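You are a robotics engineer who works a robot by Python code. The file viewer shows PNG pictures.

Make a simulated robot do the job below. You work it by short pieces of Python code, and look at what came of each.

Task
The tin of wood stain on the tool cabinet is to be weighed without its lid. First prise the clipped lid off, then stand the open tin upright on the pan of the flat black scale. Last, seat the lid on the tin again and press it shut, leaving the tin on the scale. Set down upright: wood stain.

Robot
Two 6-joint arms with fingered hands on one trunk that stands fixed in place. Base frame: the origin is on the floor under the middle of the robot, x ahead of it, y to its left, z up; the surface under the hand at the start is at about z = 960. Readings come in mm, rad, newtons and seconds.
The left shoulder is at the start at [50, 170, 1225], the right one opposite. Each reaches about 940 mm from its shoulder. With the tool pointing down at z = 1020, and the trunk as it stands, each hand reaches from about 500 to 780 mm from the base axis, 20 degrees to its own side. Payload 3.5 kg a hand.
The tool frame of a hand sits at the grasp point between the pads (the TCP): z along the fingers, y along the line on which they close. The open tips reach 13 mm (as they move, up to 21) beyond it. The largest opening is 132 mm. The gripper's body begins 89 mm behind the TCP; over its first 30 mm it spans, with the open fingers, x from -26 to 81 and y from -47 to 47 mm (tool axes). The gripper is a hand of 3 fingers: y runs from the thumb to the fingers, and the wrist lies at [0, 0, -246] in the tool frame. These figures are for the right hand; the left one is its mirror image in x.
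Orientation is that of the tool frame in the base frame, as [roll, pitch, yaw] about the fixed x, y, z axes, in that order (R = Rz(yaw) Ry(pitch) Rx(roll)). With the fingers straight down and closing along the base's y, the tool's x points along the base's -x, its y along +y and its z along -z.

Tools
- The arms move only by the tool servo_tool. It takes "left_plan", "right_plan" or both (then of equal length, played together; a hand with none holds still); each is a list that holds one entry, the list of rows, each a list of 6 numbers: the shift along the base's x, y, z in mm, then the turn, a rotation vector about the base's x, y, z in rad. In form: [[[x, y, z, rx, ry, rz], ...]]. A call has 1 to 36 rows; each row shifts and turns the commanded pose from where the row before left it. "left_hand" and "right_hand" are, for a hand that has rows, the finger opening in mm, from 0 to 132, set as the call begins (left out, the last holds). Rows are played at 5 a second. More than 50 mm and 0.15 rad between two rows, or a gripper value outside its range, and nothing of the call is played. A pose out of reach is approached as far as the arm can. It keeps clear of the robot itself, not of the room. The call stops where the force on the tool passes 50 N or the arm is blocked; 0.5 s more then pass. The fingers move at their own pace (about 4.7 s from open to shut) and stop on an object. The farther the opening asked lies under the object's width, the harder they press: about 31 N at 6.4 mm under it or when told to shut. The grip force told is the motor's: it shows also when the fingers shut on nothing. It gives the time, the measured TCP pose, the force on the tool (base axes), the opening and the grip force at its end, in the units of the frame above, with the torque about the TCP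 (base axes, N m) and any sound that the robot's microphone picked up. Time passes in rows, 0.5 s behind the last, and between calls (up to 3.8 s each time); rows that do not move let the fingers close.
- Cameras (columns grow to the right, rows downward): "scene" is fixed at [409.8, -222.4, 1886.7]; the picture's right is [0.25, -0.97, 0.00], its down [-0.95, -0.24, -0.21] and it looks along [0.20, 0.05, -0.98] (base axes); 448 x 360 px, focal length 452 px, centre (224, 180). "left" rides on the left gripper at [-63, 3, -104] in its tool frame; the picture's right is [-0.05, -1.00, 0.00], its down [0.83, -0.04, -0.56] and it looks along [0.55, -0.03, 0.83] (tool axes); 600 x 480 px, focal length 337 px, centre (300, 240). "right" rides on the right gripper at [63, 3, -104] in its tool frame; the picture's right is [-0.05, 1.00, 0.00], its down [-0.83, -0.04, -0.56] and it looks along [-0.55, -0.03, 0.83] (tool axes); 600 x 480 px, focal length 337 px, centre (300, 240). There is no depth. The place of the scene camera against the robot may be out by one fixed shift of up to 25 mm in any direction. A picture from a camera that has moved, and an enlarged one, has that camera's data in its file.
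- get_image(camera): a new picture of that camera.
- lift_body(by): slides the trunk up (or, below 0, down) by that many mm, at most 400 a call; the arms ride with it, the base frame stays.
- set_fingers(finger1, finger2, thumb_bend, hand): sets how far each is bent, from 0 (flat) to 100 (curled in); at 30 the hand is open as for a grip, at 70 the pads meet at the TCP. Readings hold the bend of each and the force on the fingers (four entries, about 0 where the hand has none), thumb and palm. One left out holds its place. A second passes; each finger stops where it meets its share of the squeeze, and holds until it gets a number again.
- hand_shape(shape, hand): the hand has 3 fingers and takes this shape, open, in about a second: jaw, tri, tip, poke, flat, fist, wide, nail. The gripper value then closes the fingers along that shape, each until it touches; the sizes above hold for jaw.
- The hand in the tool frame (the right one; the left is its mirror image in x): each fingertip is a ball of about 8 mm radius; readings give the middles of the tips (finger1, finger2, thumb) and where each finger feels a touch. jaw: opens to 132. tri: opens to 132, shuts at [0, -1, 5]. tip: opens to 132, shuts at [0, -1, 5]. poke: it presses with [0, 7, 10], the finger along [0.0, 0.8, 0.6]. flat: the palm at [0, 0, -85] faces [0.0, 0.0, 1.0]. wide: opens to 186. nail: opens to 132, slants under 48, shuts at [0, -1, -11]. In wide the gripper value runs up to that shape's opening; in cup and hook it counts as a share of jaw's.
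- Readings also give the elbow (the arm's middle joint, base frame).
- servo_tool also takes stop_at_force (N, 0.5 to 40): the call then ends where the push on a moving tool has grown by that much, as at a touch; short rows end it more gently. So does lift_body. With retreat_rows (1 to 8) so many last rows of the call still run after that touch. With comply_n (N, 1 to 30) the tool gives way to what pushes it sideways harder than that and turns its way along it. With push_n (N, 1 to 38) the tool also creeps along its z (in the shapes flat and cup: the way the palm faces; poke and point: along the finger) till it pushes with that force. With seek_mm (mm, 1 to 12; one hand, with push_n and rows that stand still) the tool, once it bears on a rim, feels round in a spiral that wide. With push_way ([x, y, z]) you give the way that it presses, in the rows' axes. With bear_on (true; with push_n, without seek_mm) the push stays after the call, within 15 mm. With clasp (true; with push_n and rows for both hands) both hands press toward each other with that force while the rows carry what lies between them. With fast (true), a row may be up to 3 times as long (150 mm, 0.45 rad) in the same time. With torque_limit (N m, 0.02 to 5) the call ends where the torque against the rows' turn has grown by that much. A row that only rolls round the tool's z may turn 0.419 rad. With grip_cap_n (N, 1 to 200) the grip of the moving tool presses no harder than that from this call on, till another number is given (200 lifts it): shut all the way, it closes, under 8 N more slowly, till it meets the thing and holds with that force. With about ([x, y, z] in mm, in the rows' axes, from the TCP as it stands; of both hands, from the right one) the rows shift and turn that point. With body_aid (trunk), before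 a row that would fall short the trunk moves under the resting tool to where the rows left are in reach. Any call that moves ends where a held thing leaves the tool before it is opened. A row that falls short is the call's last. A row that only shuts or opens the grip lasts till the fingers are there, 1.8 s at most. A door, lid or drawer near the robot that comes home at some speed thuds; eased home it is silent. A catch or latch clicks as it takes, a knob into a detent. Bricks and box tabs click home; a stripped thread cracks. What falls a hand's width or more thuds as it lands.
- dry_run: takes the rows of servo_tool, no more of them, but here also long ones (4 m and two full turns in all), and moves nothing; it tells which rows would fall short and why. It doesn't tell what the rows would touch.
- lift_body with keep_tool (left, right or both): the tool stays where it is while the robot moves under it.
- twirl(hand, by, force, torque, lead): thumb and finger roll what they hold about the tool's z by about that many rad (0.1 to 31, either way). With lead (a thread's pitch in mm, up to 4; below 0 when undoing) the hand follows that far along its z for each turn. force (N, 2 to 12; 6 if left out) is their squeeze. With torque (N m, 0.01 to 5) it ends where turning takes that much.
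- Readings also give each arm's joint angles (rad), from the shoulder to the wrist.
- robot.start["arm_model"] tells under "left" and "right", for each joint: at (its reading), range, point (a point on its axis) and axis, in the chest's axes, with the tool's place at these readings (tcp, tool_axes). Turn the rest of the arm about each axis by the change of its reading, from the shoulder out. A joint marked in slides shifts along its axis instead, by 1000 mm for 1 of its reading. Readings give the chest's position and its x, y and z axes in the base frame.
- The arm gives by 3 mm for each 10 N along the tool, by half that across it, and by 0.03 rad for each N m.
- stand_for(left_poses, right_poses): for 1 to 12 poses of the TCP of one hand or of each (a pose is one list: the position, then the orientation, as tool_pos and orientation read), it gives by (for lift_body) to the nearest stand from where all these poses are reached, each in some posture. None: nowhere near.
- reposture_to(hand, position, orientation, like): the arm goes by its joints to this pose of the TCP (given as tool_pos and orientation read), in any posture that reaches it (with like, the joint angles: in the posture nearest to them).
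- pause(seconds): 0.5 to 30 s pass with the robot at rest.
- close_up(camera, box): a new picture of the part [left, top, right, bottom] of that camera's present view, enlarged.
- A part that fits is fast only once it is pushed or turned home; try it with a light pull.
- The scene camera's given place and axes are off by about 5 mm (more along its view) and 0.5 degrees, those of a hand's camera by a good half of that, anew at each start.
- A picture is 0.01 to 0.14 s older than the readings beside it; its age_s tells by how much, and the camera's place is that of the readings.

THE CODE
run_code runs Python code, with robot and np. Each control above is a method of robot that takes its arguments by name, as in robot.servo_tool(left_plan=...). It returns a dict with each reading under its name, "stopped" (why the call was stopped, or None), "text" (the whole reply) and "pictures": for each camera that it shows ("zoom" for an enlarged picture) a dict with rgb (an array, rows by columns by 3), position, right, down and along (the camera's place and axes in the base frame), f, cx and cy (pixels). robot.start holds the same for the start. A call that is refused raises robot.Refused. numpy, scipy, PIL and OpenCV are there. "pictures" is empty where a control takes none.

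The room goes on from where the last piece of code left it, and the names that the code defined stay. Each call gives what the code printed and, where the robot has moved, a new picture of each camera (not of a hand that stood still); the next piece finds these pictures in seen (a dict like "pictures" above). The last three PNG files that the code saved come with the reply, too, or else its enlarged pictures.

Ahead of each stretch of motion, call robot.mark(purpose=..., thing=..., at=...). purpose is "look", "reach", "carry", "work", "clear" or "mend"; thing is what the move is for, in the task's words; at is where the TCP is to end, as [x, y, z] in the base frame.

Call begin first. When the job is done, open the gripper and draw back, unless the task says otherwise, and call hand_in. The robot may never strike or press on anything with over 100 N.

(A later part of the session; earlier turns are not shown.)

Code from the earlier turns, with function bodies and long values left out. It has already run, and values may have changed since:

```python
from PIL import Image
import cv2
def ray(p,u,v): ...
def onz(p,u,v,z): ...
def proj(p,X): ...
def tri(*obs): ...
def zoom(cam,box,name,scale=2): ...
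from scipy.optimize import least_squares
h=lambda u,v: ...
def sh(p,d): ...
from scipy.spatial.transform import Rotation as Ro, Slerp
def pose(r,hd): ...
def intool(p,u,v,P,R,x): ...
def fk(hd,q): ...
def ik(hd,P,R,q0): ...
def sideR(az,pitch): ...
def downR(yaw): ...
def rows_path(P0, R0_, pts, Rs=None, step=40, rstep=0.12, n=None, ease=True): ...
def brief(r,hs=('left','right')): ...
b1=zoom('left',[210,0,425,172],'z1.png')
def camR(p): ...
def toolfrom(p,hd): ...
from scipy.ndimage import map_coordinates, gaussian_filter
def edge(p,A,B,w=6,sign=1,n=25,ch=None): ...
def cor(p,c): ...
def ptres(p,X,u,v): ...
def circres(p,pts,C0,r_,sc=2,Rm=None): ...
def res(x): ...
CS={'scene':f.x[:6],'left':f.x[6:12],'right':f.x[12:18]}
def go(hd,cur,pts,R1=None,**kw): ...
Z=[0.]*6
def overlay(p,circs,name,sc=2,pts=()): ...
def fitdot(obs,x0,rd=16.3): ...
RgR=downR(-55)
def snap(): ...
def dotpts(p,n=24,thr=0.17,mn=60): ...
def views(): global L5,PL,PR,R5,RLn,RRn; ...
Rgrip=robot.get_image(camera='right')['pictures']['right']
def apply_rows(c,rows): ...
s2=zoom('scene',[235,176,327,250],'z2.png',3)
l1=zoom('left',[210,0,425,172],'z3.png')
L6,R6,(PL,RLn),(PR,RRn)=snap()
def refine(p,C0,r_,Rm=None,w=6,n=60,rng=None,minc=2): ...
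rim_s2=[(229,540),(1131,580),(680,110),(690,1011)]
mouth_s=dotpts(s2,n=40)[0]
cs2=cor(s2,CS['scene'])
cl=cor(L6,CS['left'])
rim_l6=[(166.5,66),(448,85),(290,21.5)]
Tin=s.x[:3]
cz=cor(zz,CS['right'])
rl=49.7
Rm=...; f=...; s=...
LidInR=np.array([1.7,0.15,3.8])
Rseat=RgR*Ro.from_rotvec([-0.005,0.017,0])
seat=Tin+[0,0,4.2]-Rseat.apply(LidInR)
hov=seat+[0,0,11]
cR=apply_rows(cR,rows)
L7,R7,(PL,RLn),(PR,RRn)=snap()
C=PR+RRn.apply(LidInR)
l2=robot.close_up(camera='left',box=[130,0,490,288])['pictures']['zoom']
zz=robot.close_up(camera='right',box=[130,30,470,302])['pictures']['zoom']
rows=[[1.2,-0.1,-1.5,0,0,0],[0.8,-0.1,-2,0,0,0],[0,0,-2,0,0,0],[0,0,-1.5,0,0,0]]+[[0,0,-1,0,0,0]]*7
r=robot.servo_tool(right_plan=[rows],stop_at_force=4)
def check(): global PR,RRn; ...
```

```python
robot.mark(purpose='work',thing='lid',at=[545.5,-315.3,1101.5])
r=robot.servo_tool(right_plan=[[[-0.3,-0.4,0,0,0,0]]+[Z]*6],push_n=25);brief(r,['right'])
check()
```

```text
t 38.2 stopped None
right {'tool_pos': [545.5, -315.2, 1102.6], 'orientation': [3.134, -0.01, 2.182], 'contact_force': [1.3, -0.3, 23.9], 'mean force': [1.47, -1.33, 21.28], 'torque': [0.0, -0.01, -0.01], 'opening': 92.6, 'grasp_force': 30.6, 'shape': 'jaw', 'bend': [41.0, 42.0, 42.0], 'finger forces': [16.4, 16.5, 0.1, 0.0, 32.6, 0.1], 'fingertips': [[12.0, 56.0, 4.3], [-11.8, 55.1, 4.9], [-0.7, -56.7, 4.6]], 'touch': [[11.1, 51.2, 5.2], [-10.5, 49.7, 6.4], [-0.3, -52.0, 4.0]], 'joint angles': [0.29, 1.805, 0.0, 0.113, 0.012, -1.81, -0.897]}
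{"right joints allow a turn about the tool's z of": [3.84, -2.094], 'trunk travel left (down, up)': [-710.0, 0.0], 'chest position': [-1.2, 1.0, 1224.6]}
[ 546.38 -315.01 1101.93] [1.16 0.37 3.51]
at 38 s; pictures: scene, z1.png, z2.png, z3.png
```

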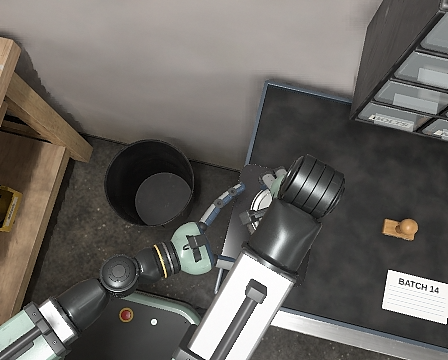

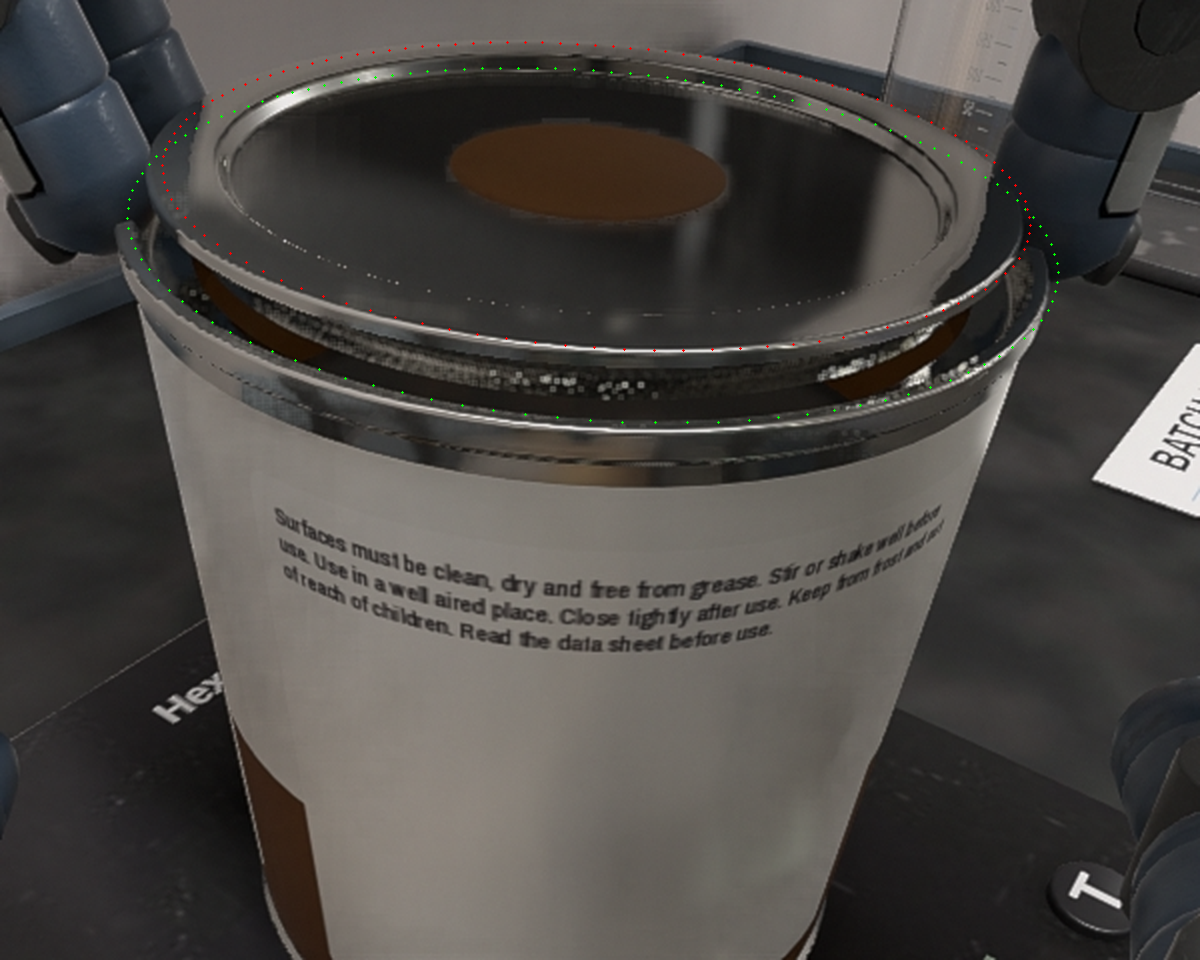

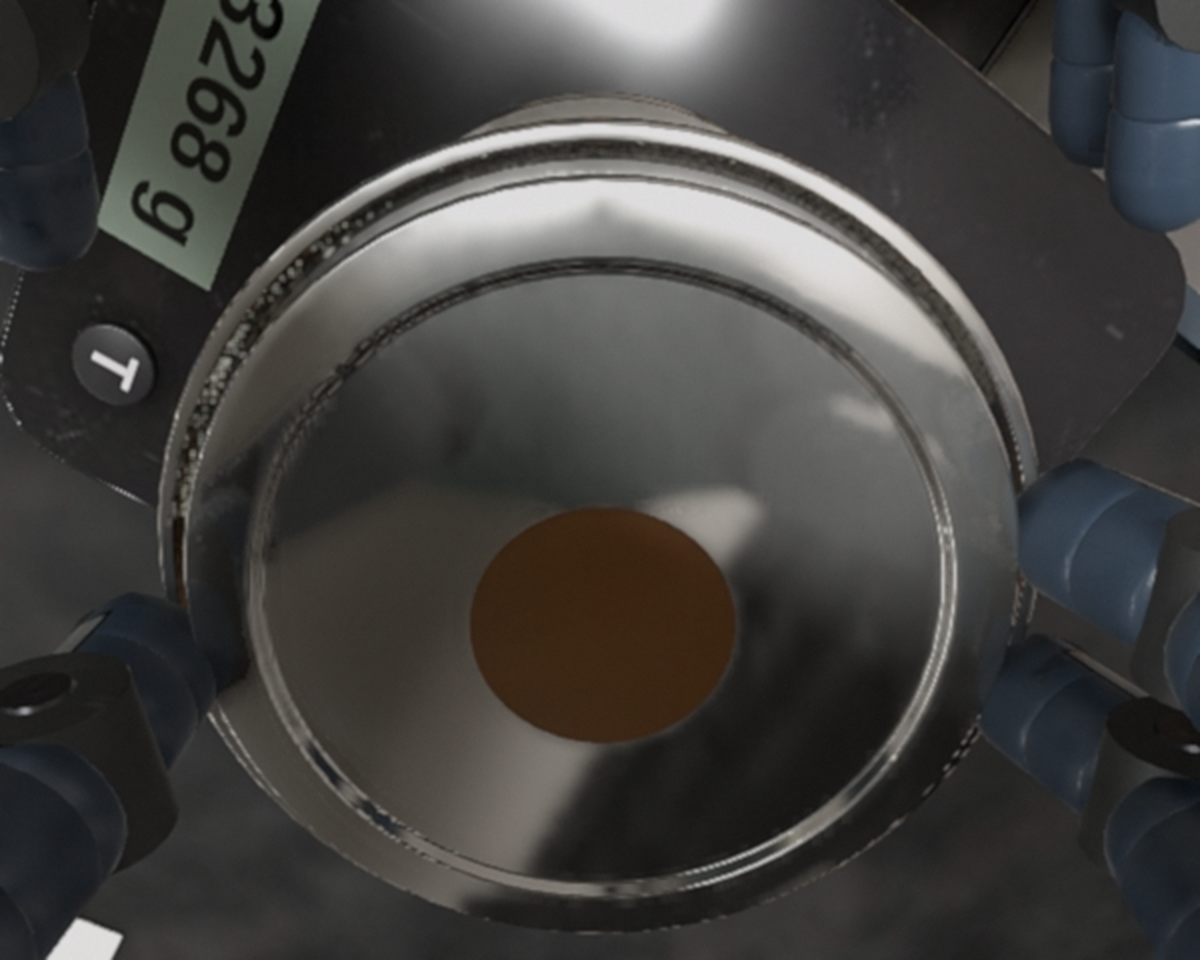

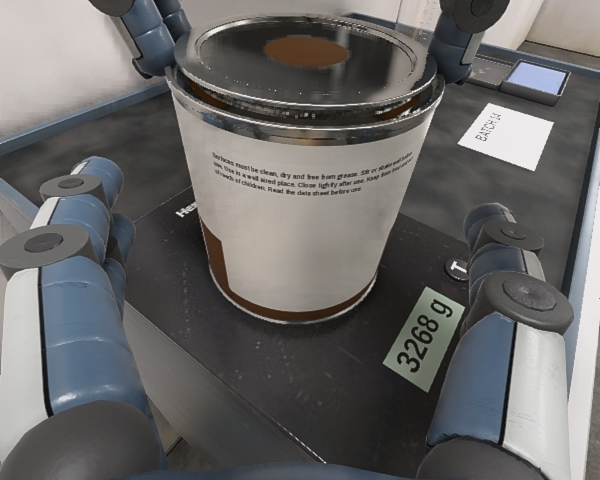

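```python
r=robot.servo_tool(right_plan=[[Z]*6],push_n=37);brief(r,['right'])
check()
```

```text
t 39.6 stopped None
right {'tool_pos': [545.1, -315.5, 1101.1], 'orientation': [3.134, -0.008, 2.179], 'contact_force': [2.8, -3.5, 36.4], 'mean force': [1.92, -2.51, 32.54], 'torque': [-0.03, 0.03, -0.01], 'opening': 92.6, 'grasp_force': 31.3, 'shape': 'jaw', 'bend': [41.0, 41.0, 43.0], 'finger forces': [16.7, 17.0, 0.0, 0.0, 34.5, 0.0], 'fingertips': [[12.0, 56.0, 4.3], [-11.8, 55.1, 4.9], [-0.7, -56.7, 4.6]], 'touch': [[10.4, 51.1, 5.6], [-10.4, 51.0, 5.5], [-0.4, -51.3, 4.2]], 'joint angles': [0.29, 1.803, 0.0, 0.112, 0.01, -1.805, -0.895]}
{"right joints allow a turn about the tool's z of": [3.84, -2.094], 'trunk travel left (down, up)': [-710.0, 0.0], 'chest position': [-1.1, 1.6, 1224.6]}
[ 545.33 -315.05 1100.1 ] [0.12 0.33 1.67]
at 40 s; pictures: scene, z1.png, z2.png, z3.png
```

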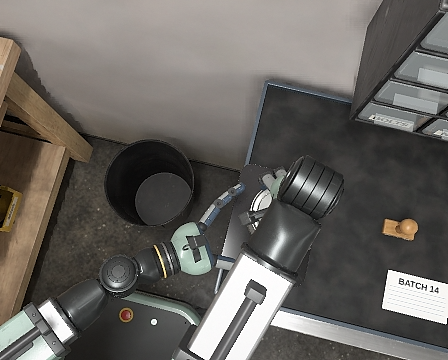

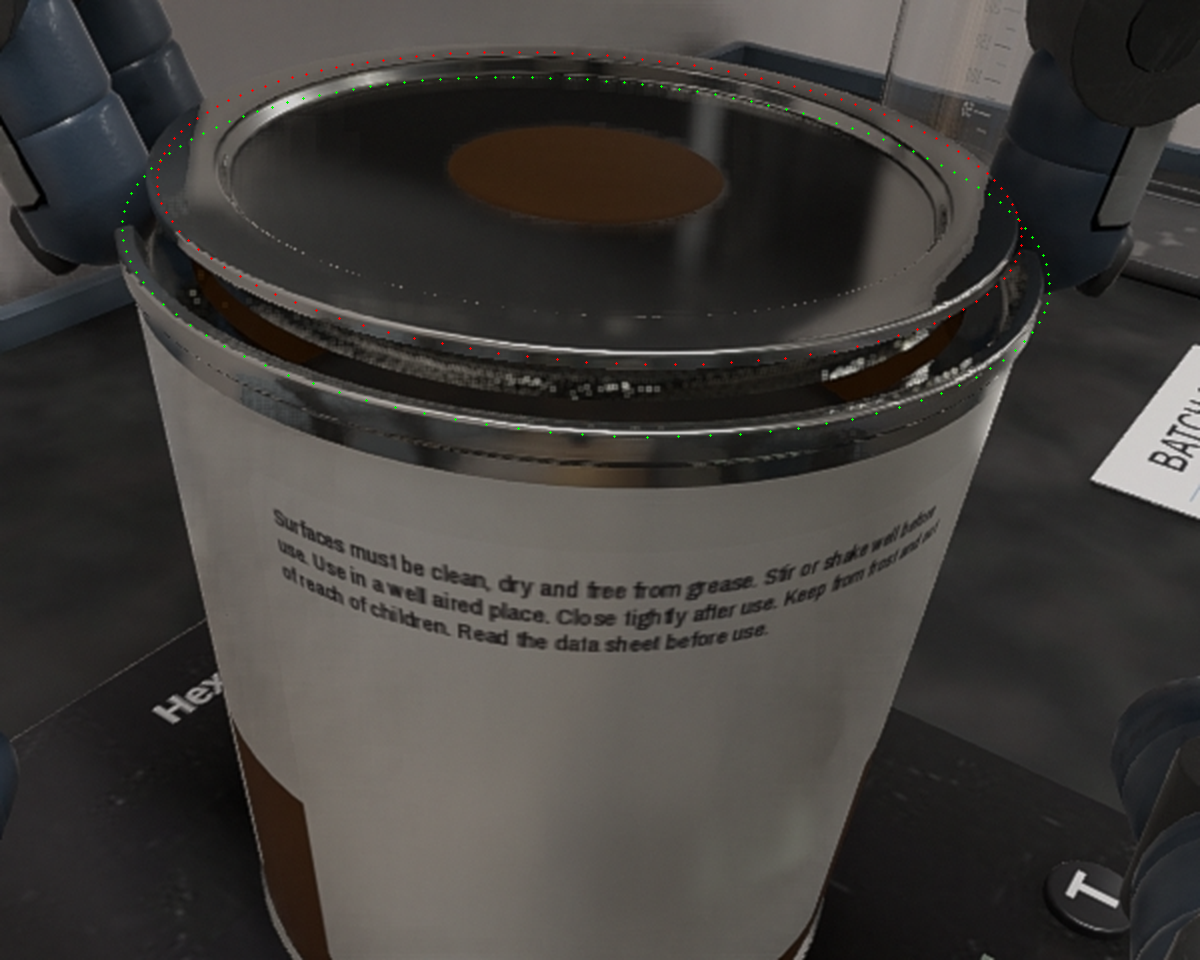

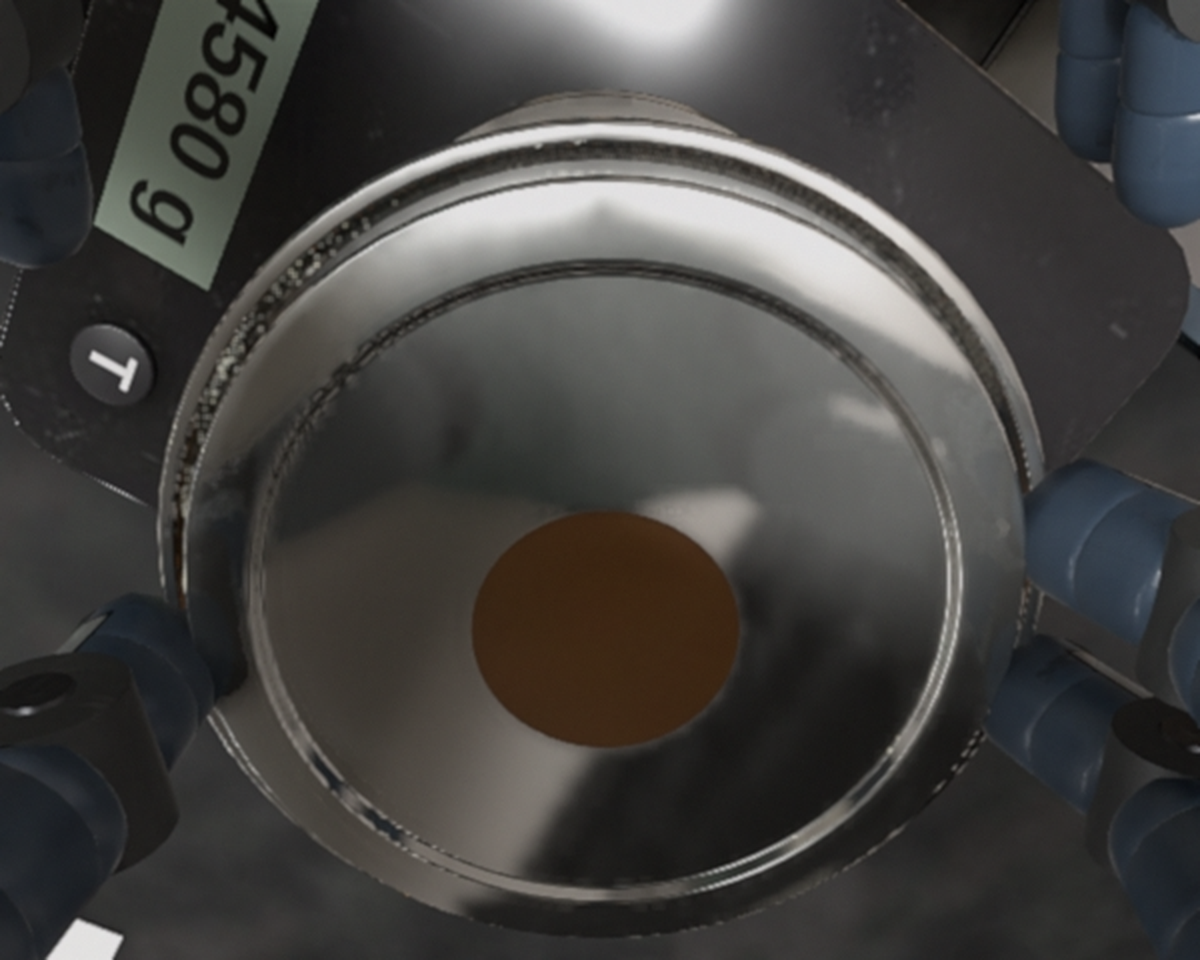

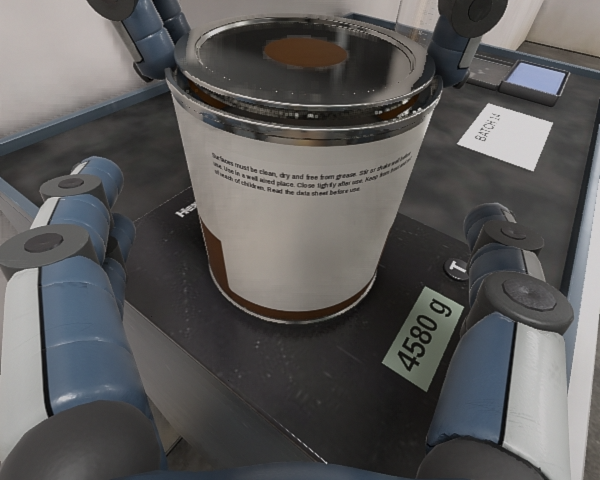

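```python
print(r['text'][-600:])
l3=zoom('left',[150,0,460,248],'z1.png')
def measure(p,c0,name):
    cp=cor(p,CS['left']);g=gaussian_filter(p['rgb'].astype(float).mean(2),0.7)
    c=np.array(c0,float)  # label top centre
    for w in (5,3):
        d=cp['position'][:2]-c[:2];a0=np.arctan2(d[1],d[0]);al=np.arccos(53.2/np.linalg.norm(d))
        pts=[]
        for a in a0+np.linspace(-0.8,0.8,25)*al:
            u,v=proj(cp,c+[53.2*np.cos(a),53.2*np.sin(a),0])[0];o=np.arange(-w,w+2,0.1)
            gr=np.gradient(map_coordinates(g,[v-.5+o,u-.5+o*0],order=3));pts.append((u,v+o[np.argmax(gr)]))
        sil=[]
        for sg in (-1,1):
            for dz in np.linspace(6,45,8):
                u,v=proj(cp,c+[53.2*np.cos(a0+sg*al),53.2*np.sin(a0+sg*al),-dz])[0];o=np.arange(-w-3,w+3,0.1)
                gr=np.gradient(map_coordinates(g,[v-.5+o*0,u-.5+o],order=3));sil.append((u+o[np.argmax(abs(gr))],v))
        def f(x):
            o=list(circres(cp,pts,x,53.2,1))
            for u,v in sil:
                O,dd=ray(cp,u,v);dd=dd[:2]/np.linalg.norm(dd[:2]);e=x[:2]-O[:2];o.append(abs(e[0]*dd[1]-e[1]*dd[0])-53.2)
            return o
        s=least_squares(f,c,loss='soft_l1',f_scale=0.1);c=s.x
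    im=p['rgb'].astype(float);m=gaussian_filter((im[...,0]-im[...,2]),0.7)
    u,v=proj(cp,c+[0,0,10])[0];thr=m[int(v),int(u)]*0.6
    n,lab=cv2.connectedComponents((m>thr).astype(np.uint8));mask=(lab==lab[int(v),int(u)]).astype(np.uint8)
    dp=cv2.findContours(mask,cv2.RETR_EXTERNAL,cv2.CHAIN_APPROX_NONE)[0][0][::5,0,:]+0.5
    lat=np.array([-np.sin(a0),np.cos(a0),0])
    s2_=least_squares(lambda x:circres(cp,dp,c+lat*x[0]+[0,0,x[1]],x[2],1),[0.1,10,16.2])
    print(name,c,np.median(np.abs(s.fun)),'dot lat,height,r',s2_.x)
    return cp,c
cp1,c1_=measure(b1,[746.15,-336.64,1070.5],'shut at start')
cp3,c3_=measure(l3,Tin+[0.3,0.3,-7],'now')
for cp,c_,nm in ((cp1,c1_,'z2.png'),(cp3,c3_,'z3.png')):
    overlay(cp,[(c_,53.2,(0,255,255)),(c_+[0,0,7],54.2,(0,255,0)),(c_+[0,0,11.4],49.6,(255,0,0))],nm)
```

```text
t_grasp_force: 31.3
right_shape: jaw
right_bend: [41.0, 41.0, 43.0]
right_finger forces: [16.7, 17.0, 0.0, 0.0, 34.5, 0.0]
right_fingertips: [[12.0, 56.0, 4.3], [-11.8, 55.1, 4.9], [-0.7, -56.7, 4.6]]
right_touch: [[10.4, 51.1, 5.6], [-10.4, 51.0, 5.5], [-0.4, -51.3, 4.2]]
right_joint angles: [0.29, 1.803, 0.0, 0.112, 0.01, -1.805, -0.895]
right_elbow: [454.5, -290.9, 1323.2]
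right joints allow a turn about the tool's z of: [3.84, -2.094]
trunk travel left (down, up): [-710.0, 0.0]
chest position: [-1.1, 1.6, 1224.6]
chest axes: [[1.0, 0.0, 0.0018], [0.0, 1.0, -0.0004], [-0.0018, 0.0004, 1.0]]
shut at start [ 745.29 -335.53 1072.22] 0.049704951810689506 dot lat,height,r [-0.07  8.65 16.01]
now [ 544.42 -312.61 1089.38] 0.02656803173778144 dot lat,height,r [-0.21  9.63 15.94]
at 40 s; pictures: z1.png, z2.png, z3.png
```

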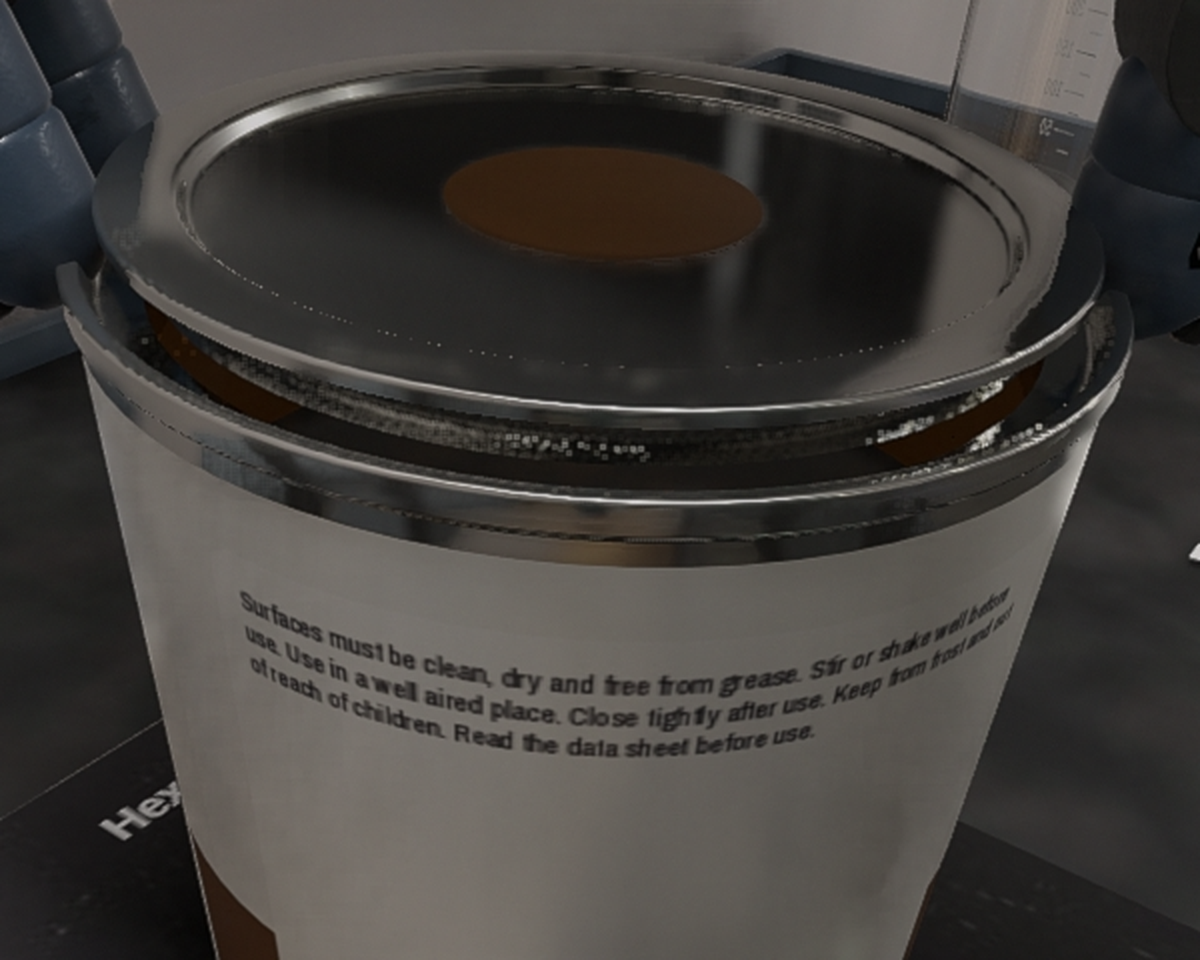

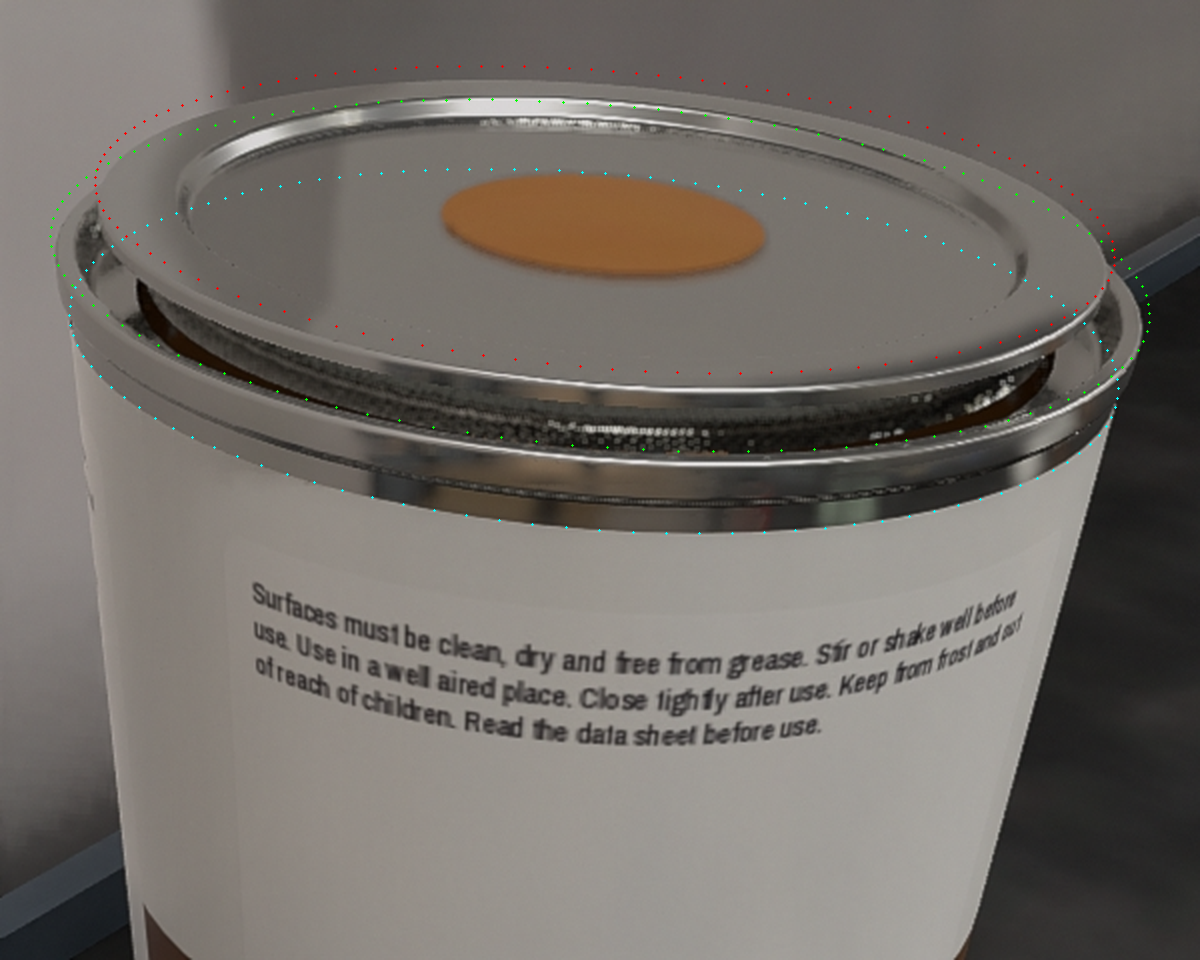

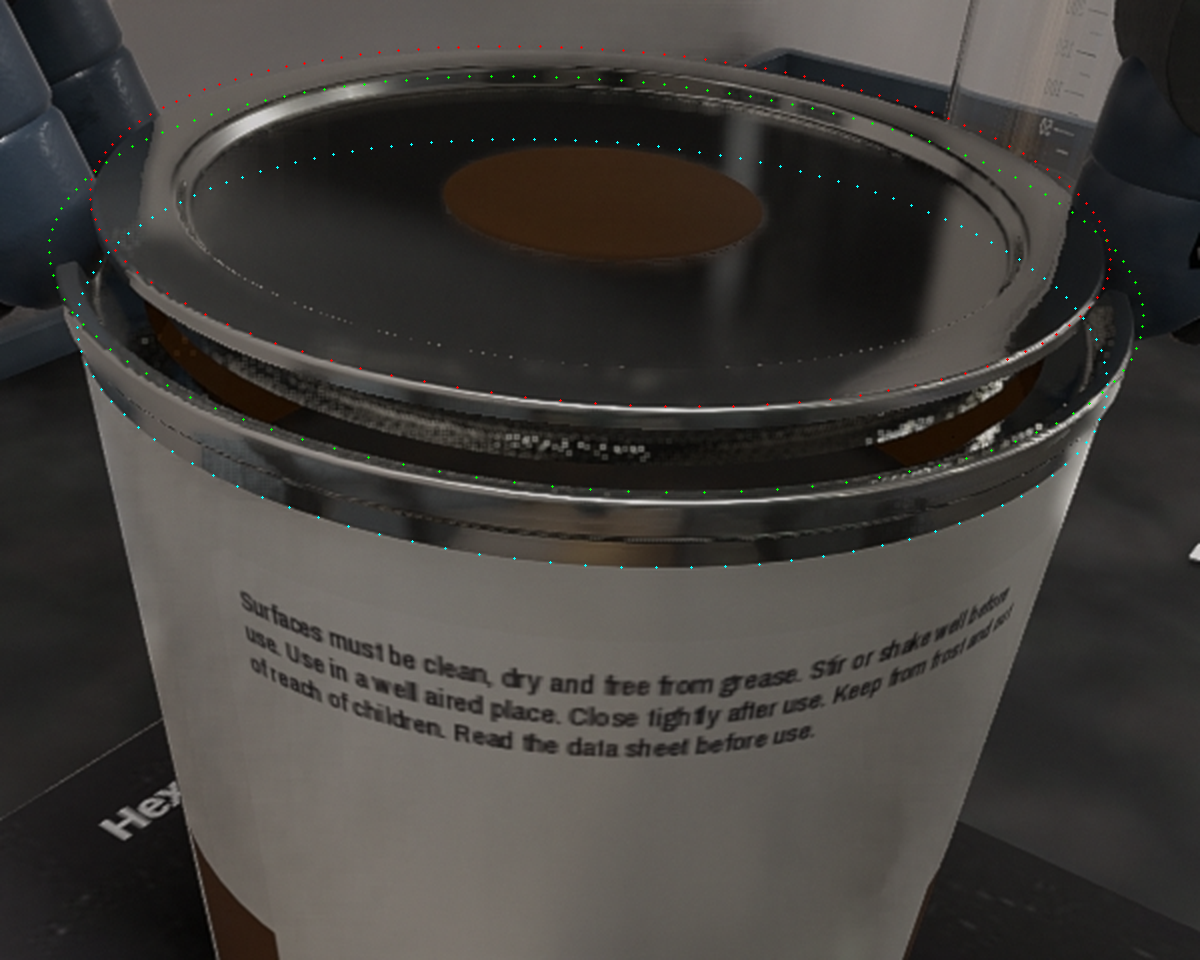

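```python
robot.mark(purpose='reach',thing='lid',at=[544.7,-313.5,1116.])
r=robot.servo_tool(right_plan=[[[0.1,-0.1,4,0,0,0],[0.1,-0.1,4,0,0,0],[0,0,3.5,0,0,0]]]);brief(r,['right'])
if r['right_contact_force'][2]<9:
    r=robot.servo_tool(right_plan=[[Z,Z,Z,[0,0.3,4,0,0,0],[0,0.4,8,0,0,0],[0,0.3,5,0,0,0]]],right_hand=110);brief(r,['right'])
    check()
    l3=robot.close_up(camera='left',box=[150,0,460,248])['pictures']['zoom'];_=measure(l3,c3_,'now')
```

```text
t 40.5 stopped None
right {'tool_pos': [546.2, -314.7, 1103.6], 'orientation': [3.135, -0.012, 2.179], 'contact_force': [-1.9, -2.6, 10.3], 'torque': [0.02, -0.05, -0.01], 'opening': 92.5, 'grasp_force': 31.0, 'shape': 'jaw', 'bend': [41.0, 42.0, 43.0], 'finger forces': [15.5, 14.6, 0.0, 0.1, 31.9, 0.0], 'fingertips': [[12.0, 56.0, 4.3], [-11.8, 55.1, 4.9], [-0.7, -56.7, 4.6]], 'touch': [[10.6, 52.0, 6.6], [-9.9, 49.7, 6.9], [-0.3, -52.0, 3.6]], 'joint angles': [0.29, 1.806, 0.0, 0.113, 0.012, -1.813, -0.895]}
{"right joints allow a turn about the tool's z of": [3.84, -2.094], 'trunk travel left (down, up)': [-710.0, 0.0], 'chest position': [-1.5, -1.0, 1224.2]}
at 41 s; pictures: scene
```

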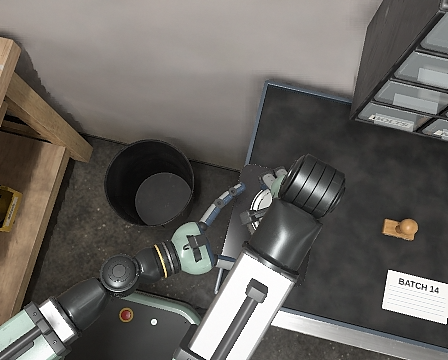

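```python
r=robot.servo_tool(right_plan=[[[0,0,3.5,0,0,0],Z,Z,[-0.5,0.2,4,0,0,0],[-0.7,0.3,8,0,0,0],[-0.5,0.2,4,0,0,0]]],right_hand=110);brief(r,['right'])
check()
l3=robot.close_up(camera='left',box=[150,0,460,248])['pictures']['zoom'];_=measure(l3,c3_,'now')
```

```text
t 42.7 stopped None
right {'tool_pos': [543.8, -315.2, 1116.7], 'orientation': [3.138, -0.015, 2.179], 'contact_force': [0.7, -0.1, 0.0], 'torque': [0.0, 0.0, 0.0], 'opening': 112.6, 'grasp_force': 0.1, 'shape': 'jaw', 'bend': [36.0, 36.0, 36.0], 'finger forces': [0.0, 0.0, 0.1, 0.0, 0.0, 0.1], 'fingertips': [[11.4, 62.3, 6.1], [-11.9, 63.1, 6.6], [0.0, -64.1, 3.4]], 'joint angles': [0.29, 1.834, 0.0, 0.115, 0.012, -1.845, -0.897]}
{"right joints allow a turn about the tool's z of": [3.84, -2.094], 'trunk travel left (down, up)': [-710.0, 0.0], 'chest position': [-0.0, -1.8, 1223.2]}
[ 544.61 -315.08 1117.55] [-0.63  0.32 19.14]
now [ 543.51 -311.36 1089.77] 0.02452566411733979 dot lat,height,r [-0.33  9.79 16.04]
at 43 s; pictures: scene, right, z1.png, z2.png, z3.png
```

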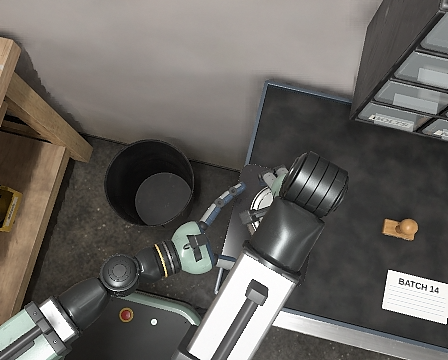

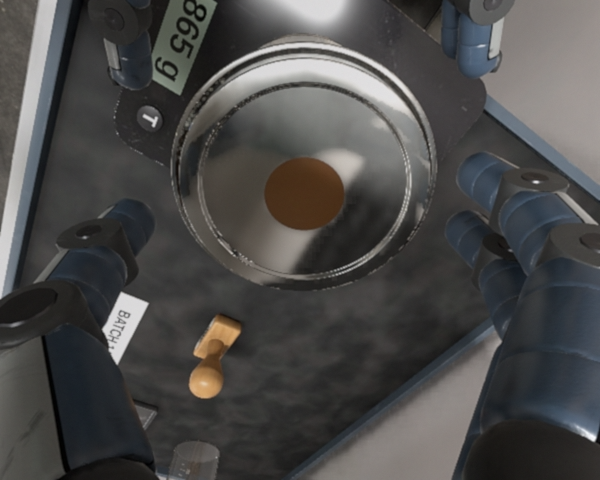

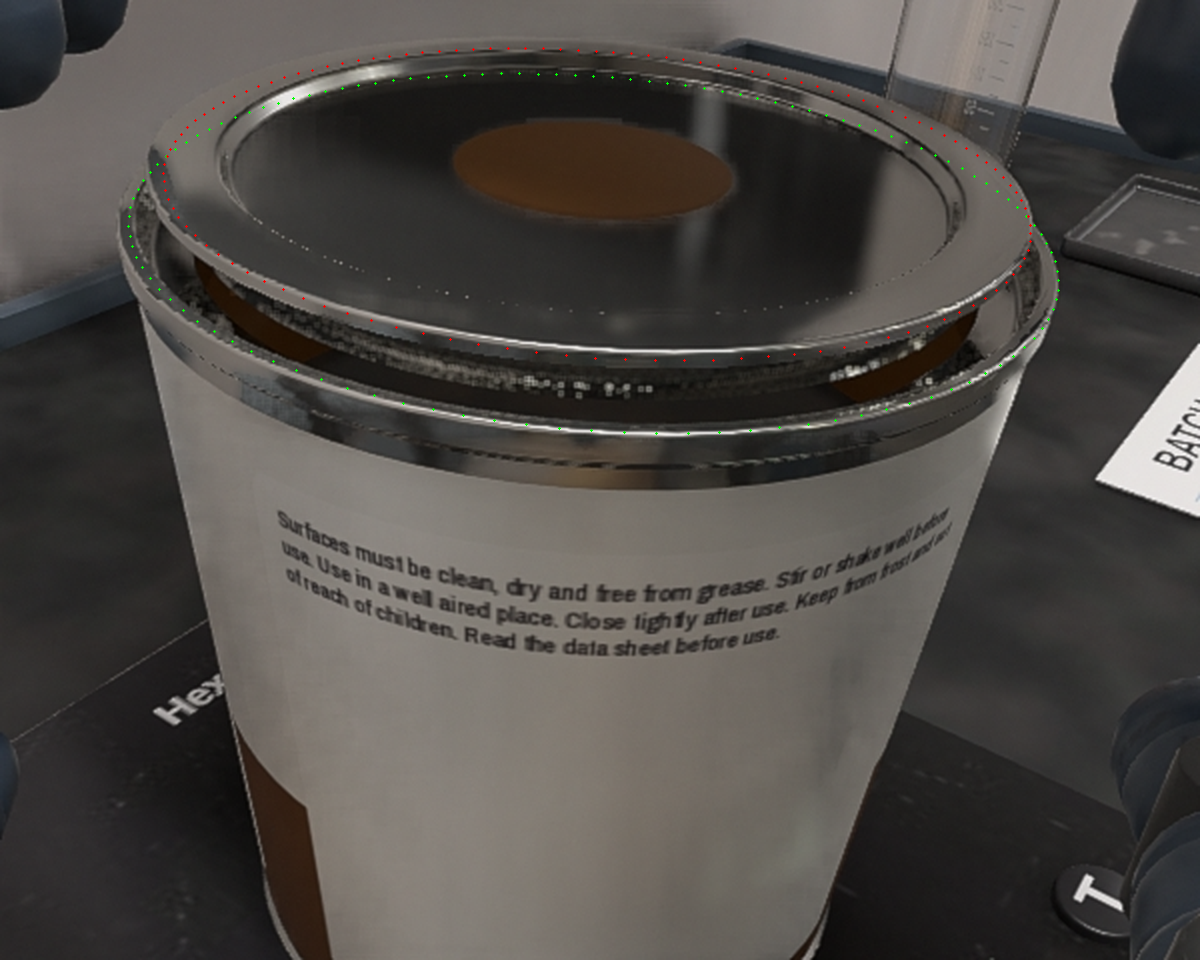

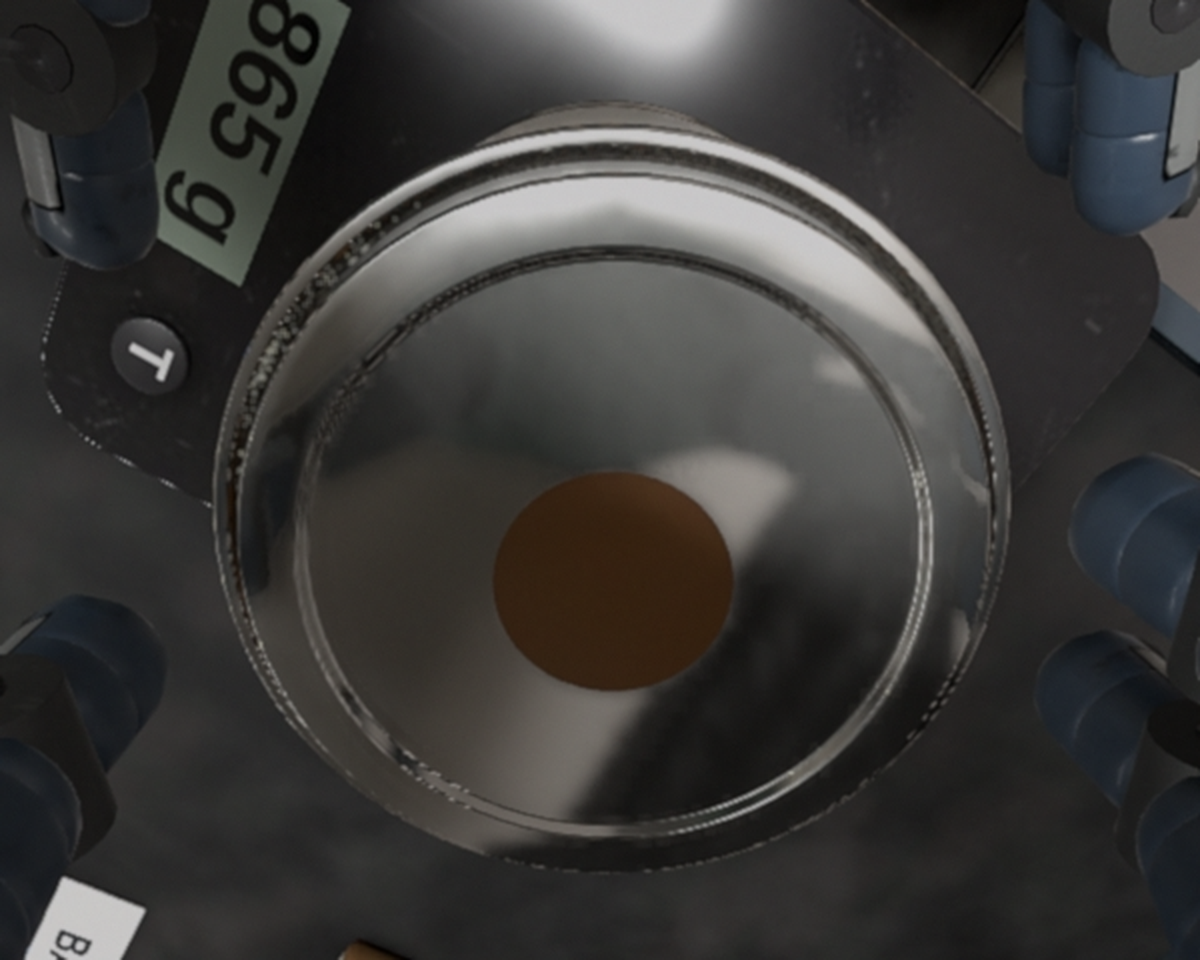

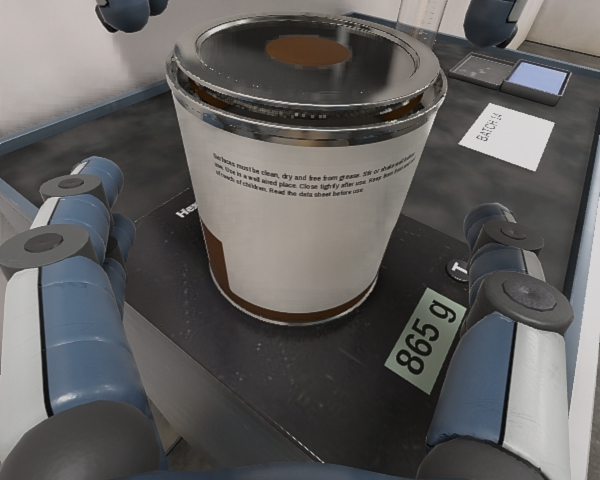

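```python
rv=(RgR*RRn.inv()).as_rotvec()
rows=[[0.4,0.4,4,0,0,0],[0.4,0.4,2,0,0,0]]+[[0,0,0]+[float(v) for v in rv/5]]*5+[[0,0,-1.5,0,0,0],[0,0,-2.5,0,0,0],[0,0,-2,0,0,0]]
robot.mark(purpose='reach',thing='lid',at=[545.,-314.,1116.])
r=robot.servo_tool(right_plan=[rows],right_hand=56);brief(r,['right'])
robot.mark(purpose='work',thing='lid',at=[545.,-314.,1111.])
r=robot.servo_tool(right_plan=[[Z]*10],push_n=32);brief(r,['right'])
check()
l3=robot.close_up(camera='left',box=[150,0,460,248])['pictures']['zoom'];_=measure(l3,c3_,'now')
```

```text
t 45.1 stopped None
right {'tool_pos': [545.7, -312.4, 1117.5], 'orientation': [-3.14, -0.001, 2.183], 'contact_force': [0.8, 0.1, 0.1], 'torque': [0.0, -0.02, 0.01], 'opening': 56.0, 'grasp_force': 0.0, 'shape': 'jaw', 'bend': [53.0, 53.0, 53.0], 'finger forces': [0.0, 0.0, 0.0, 0.0, 0.0, 0.0], 'fingertips': [[11.6, 36.4, 5.3], [-11.8, 36.1, 4.8], [-0.4, -36.6, 3.9]], 'joint angles': [0.281, 1.834, 0.0, 0.113, -0.002, -1.836, -0.892]}
{"right joints allow a turn about the tool's z of": [3.84, -2.094], 'trunk travel left (down, up)': [-710.0, 0.0], 'chest position': [-0.0, -1.8, 1223.2]}
t 47.3 stopped None
right {'tool_pos': [545.5, -311.9, 1112.7], 'orientation': [3.128, 0.006, 2.181], 'contact_force': [2.4, -0.6, 32.8], 'mean force': [1.44, -0.59, 24.1], 'torque': [0.15, -0.1, 0.04], 'opening': 55.6, 'grasp_force': 0.0, 'shape': 'jaw', 'bend': [53.0, 53.0, 53.0], 'finger forces': [11.3, 7.8, 0.1, 0.1, 13.4, 0.0], 'fingertips': [[11.6, 36.4, 5.3], [-11.8, 35.9, 6.7], [-0.4, -36.6, 3.9]], 'touch': [[13.7, 36.0, 14.5], [-9.7, 35.8, 14.0], [2.2, -42.0, 14.3]], 'joint angles': [0.284, 1.826, 0.0, 0.112, 0.005, -1.815, -0.894]}
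{"right joints allow a turn about the tool's z of": [3.84, -2.094], 'trunk travel left (down, up)': [-710.0, 0.0], 'chest position': [-1.2, 1.5, 1223.8], 'heard': 'snap'}
[ 546.04 -314.07 1112.84] [ 0.87  1.27 14.39]
now [ 543.24 -312.6  1088.97] 0.022311116676303592 dot lat,height,r [-0.13  8.6  15.93]
at 47 s; pictures: scene, right, z1.png, z2.png, z3.png
```

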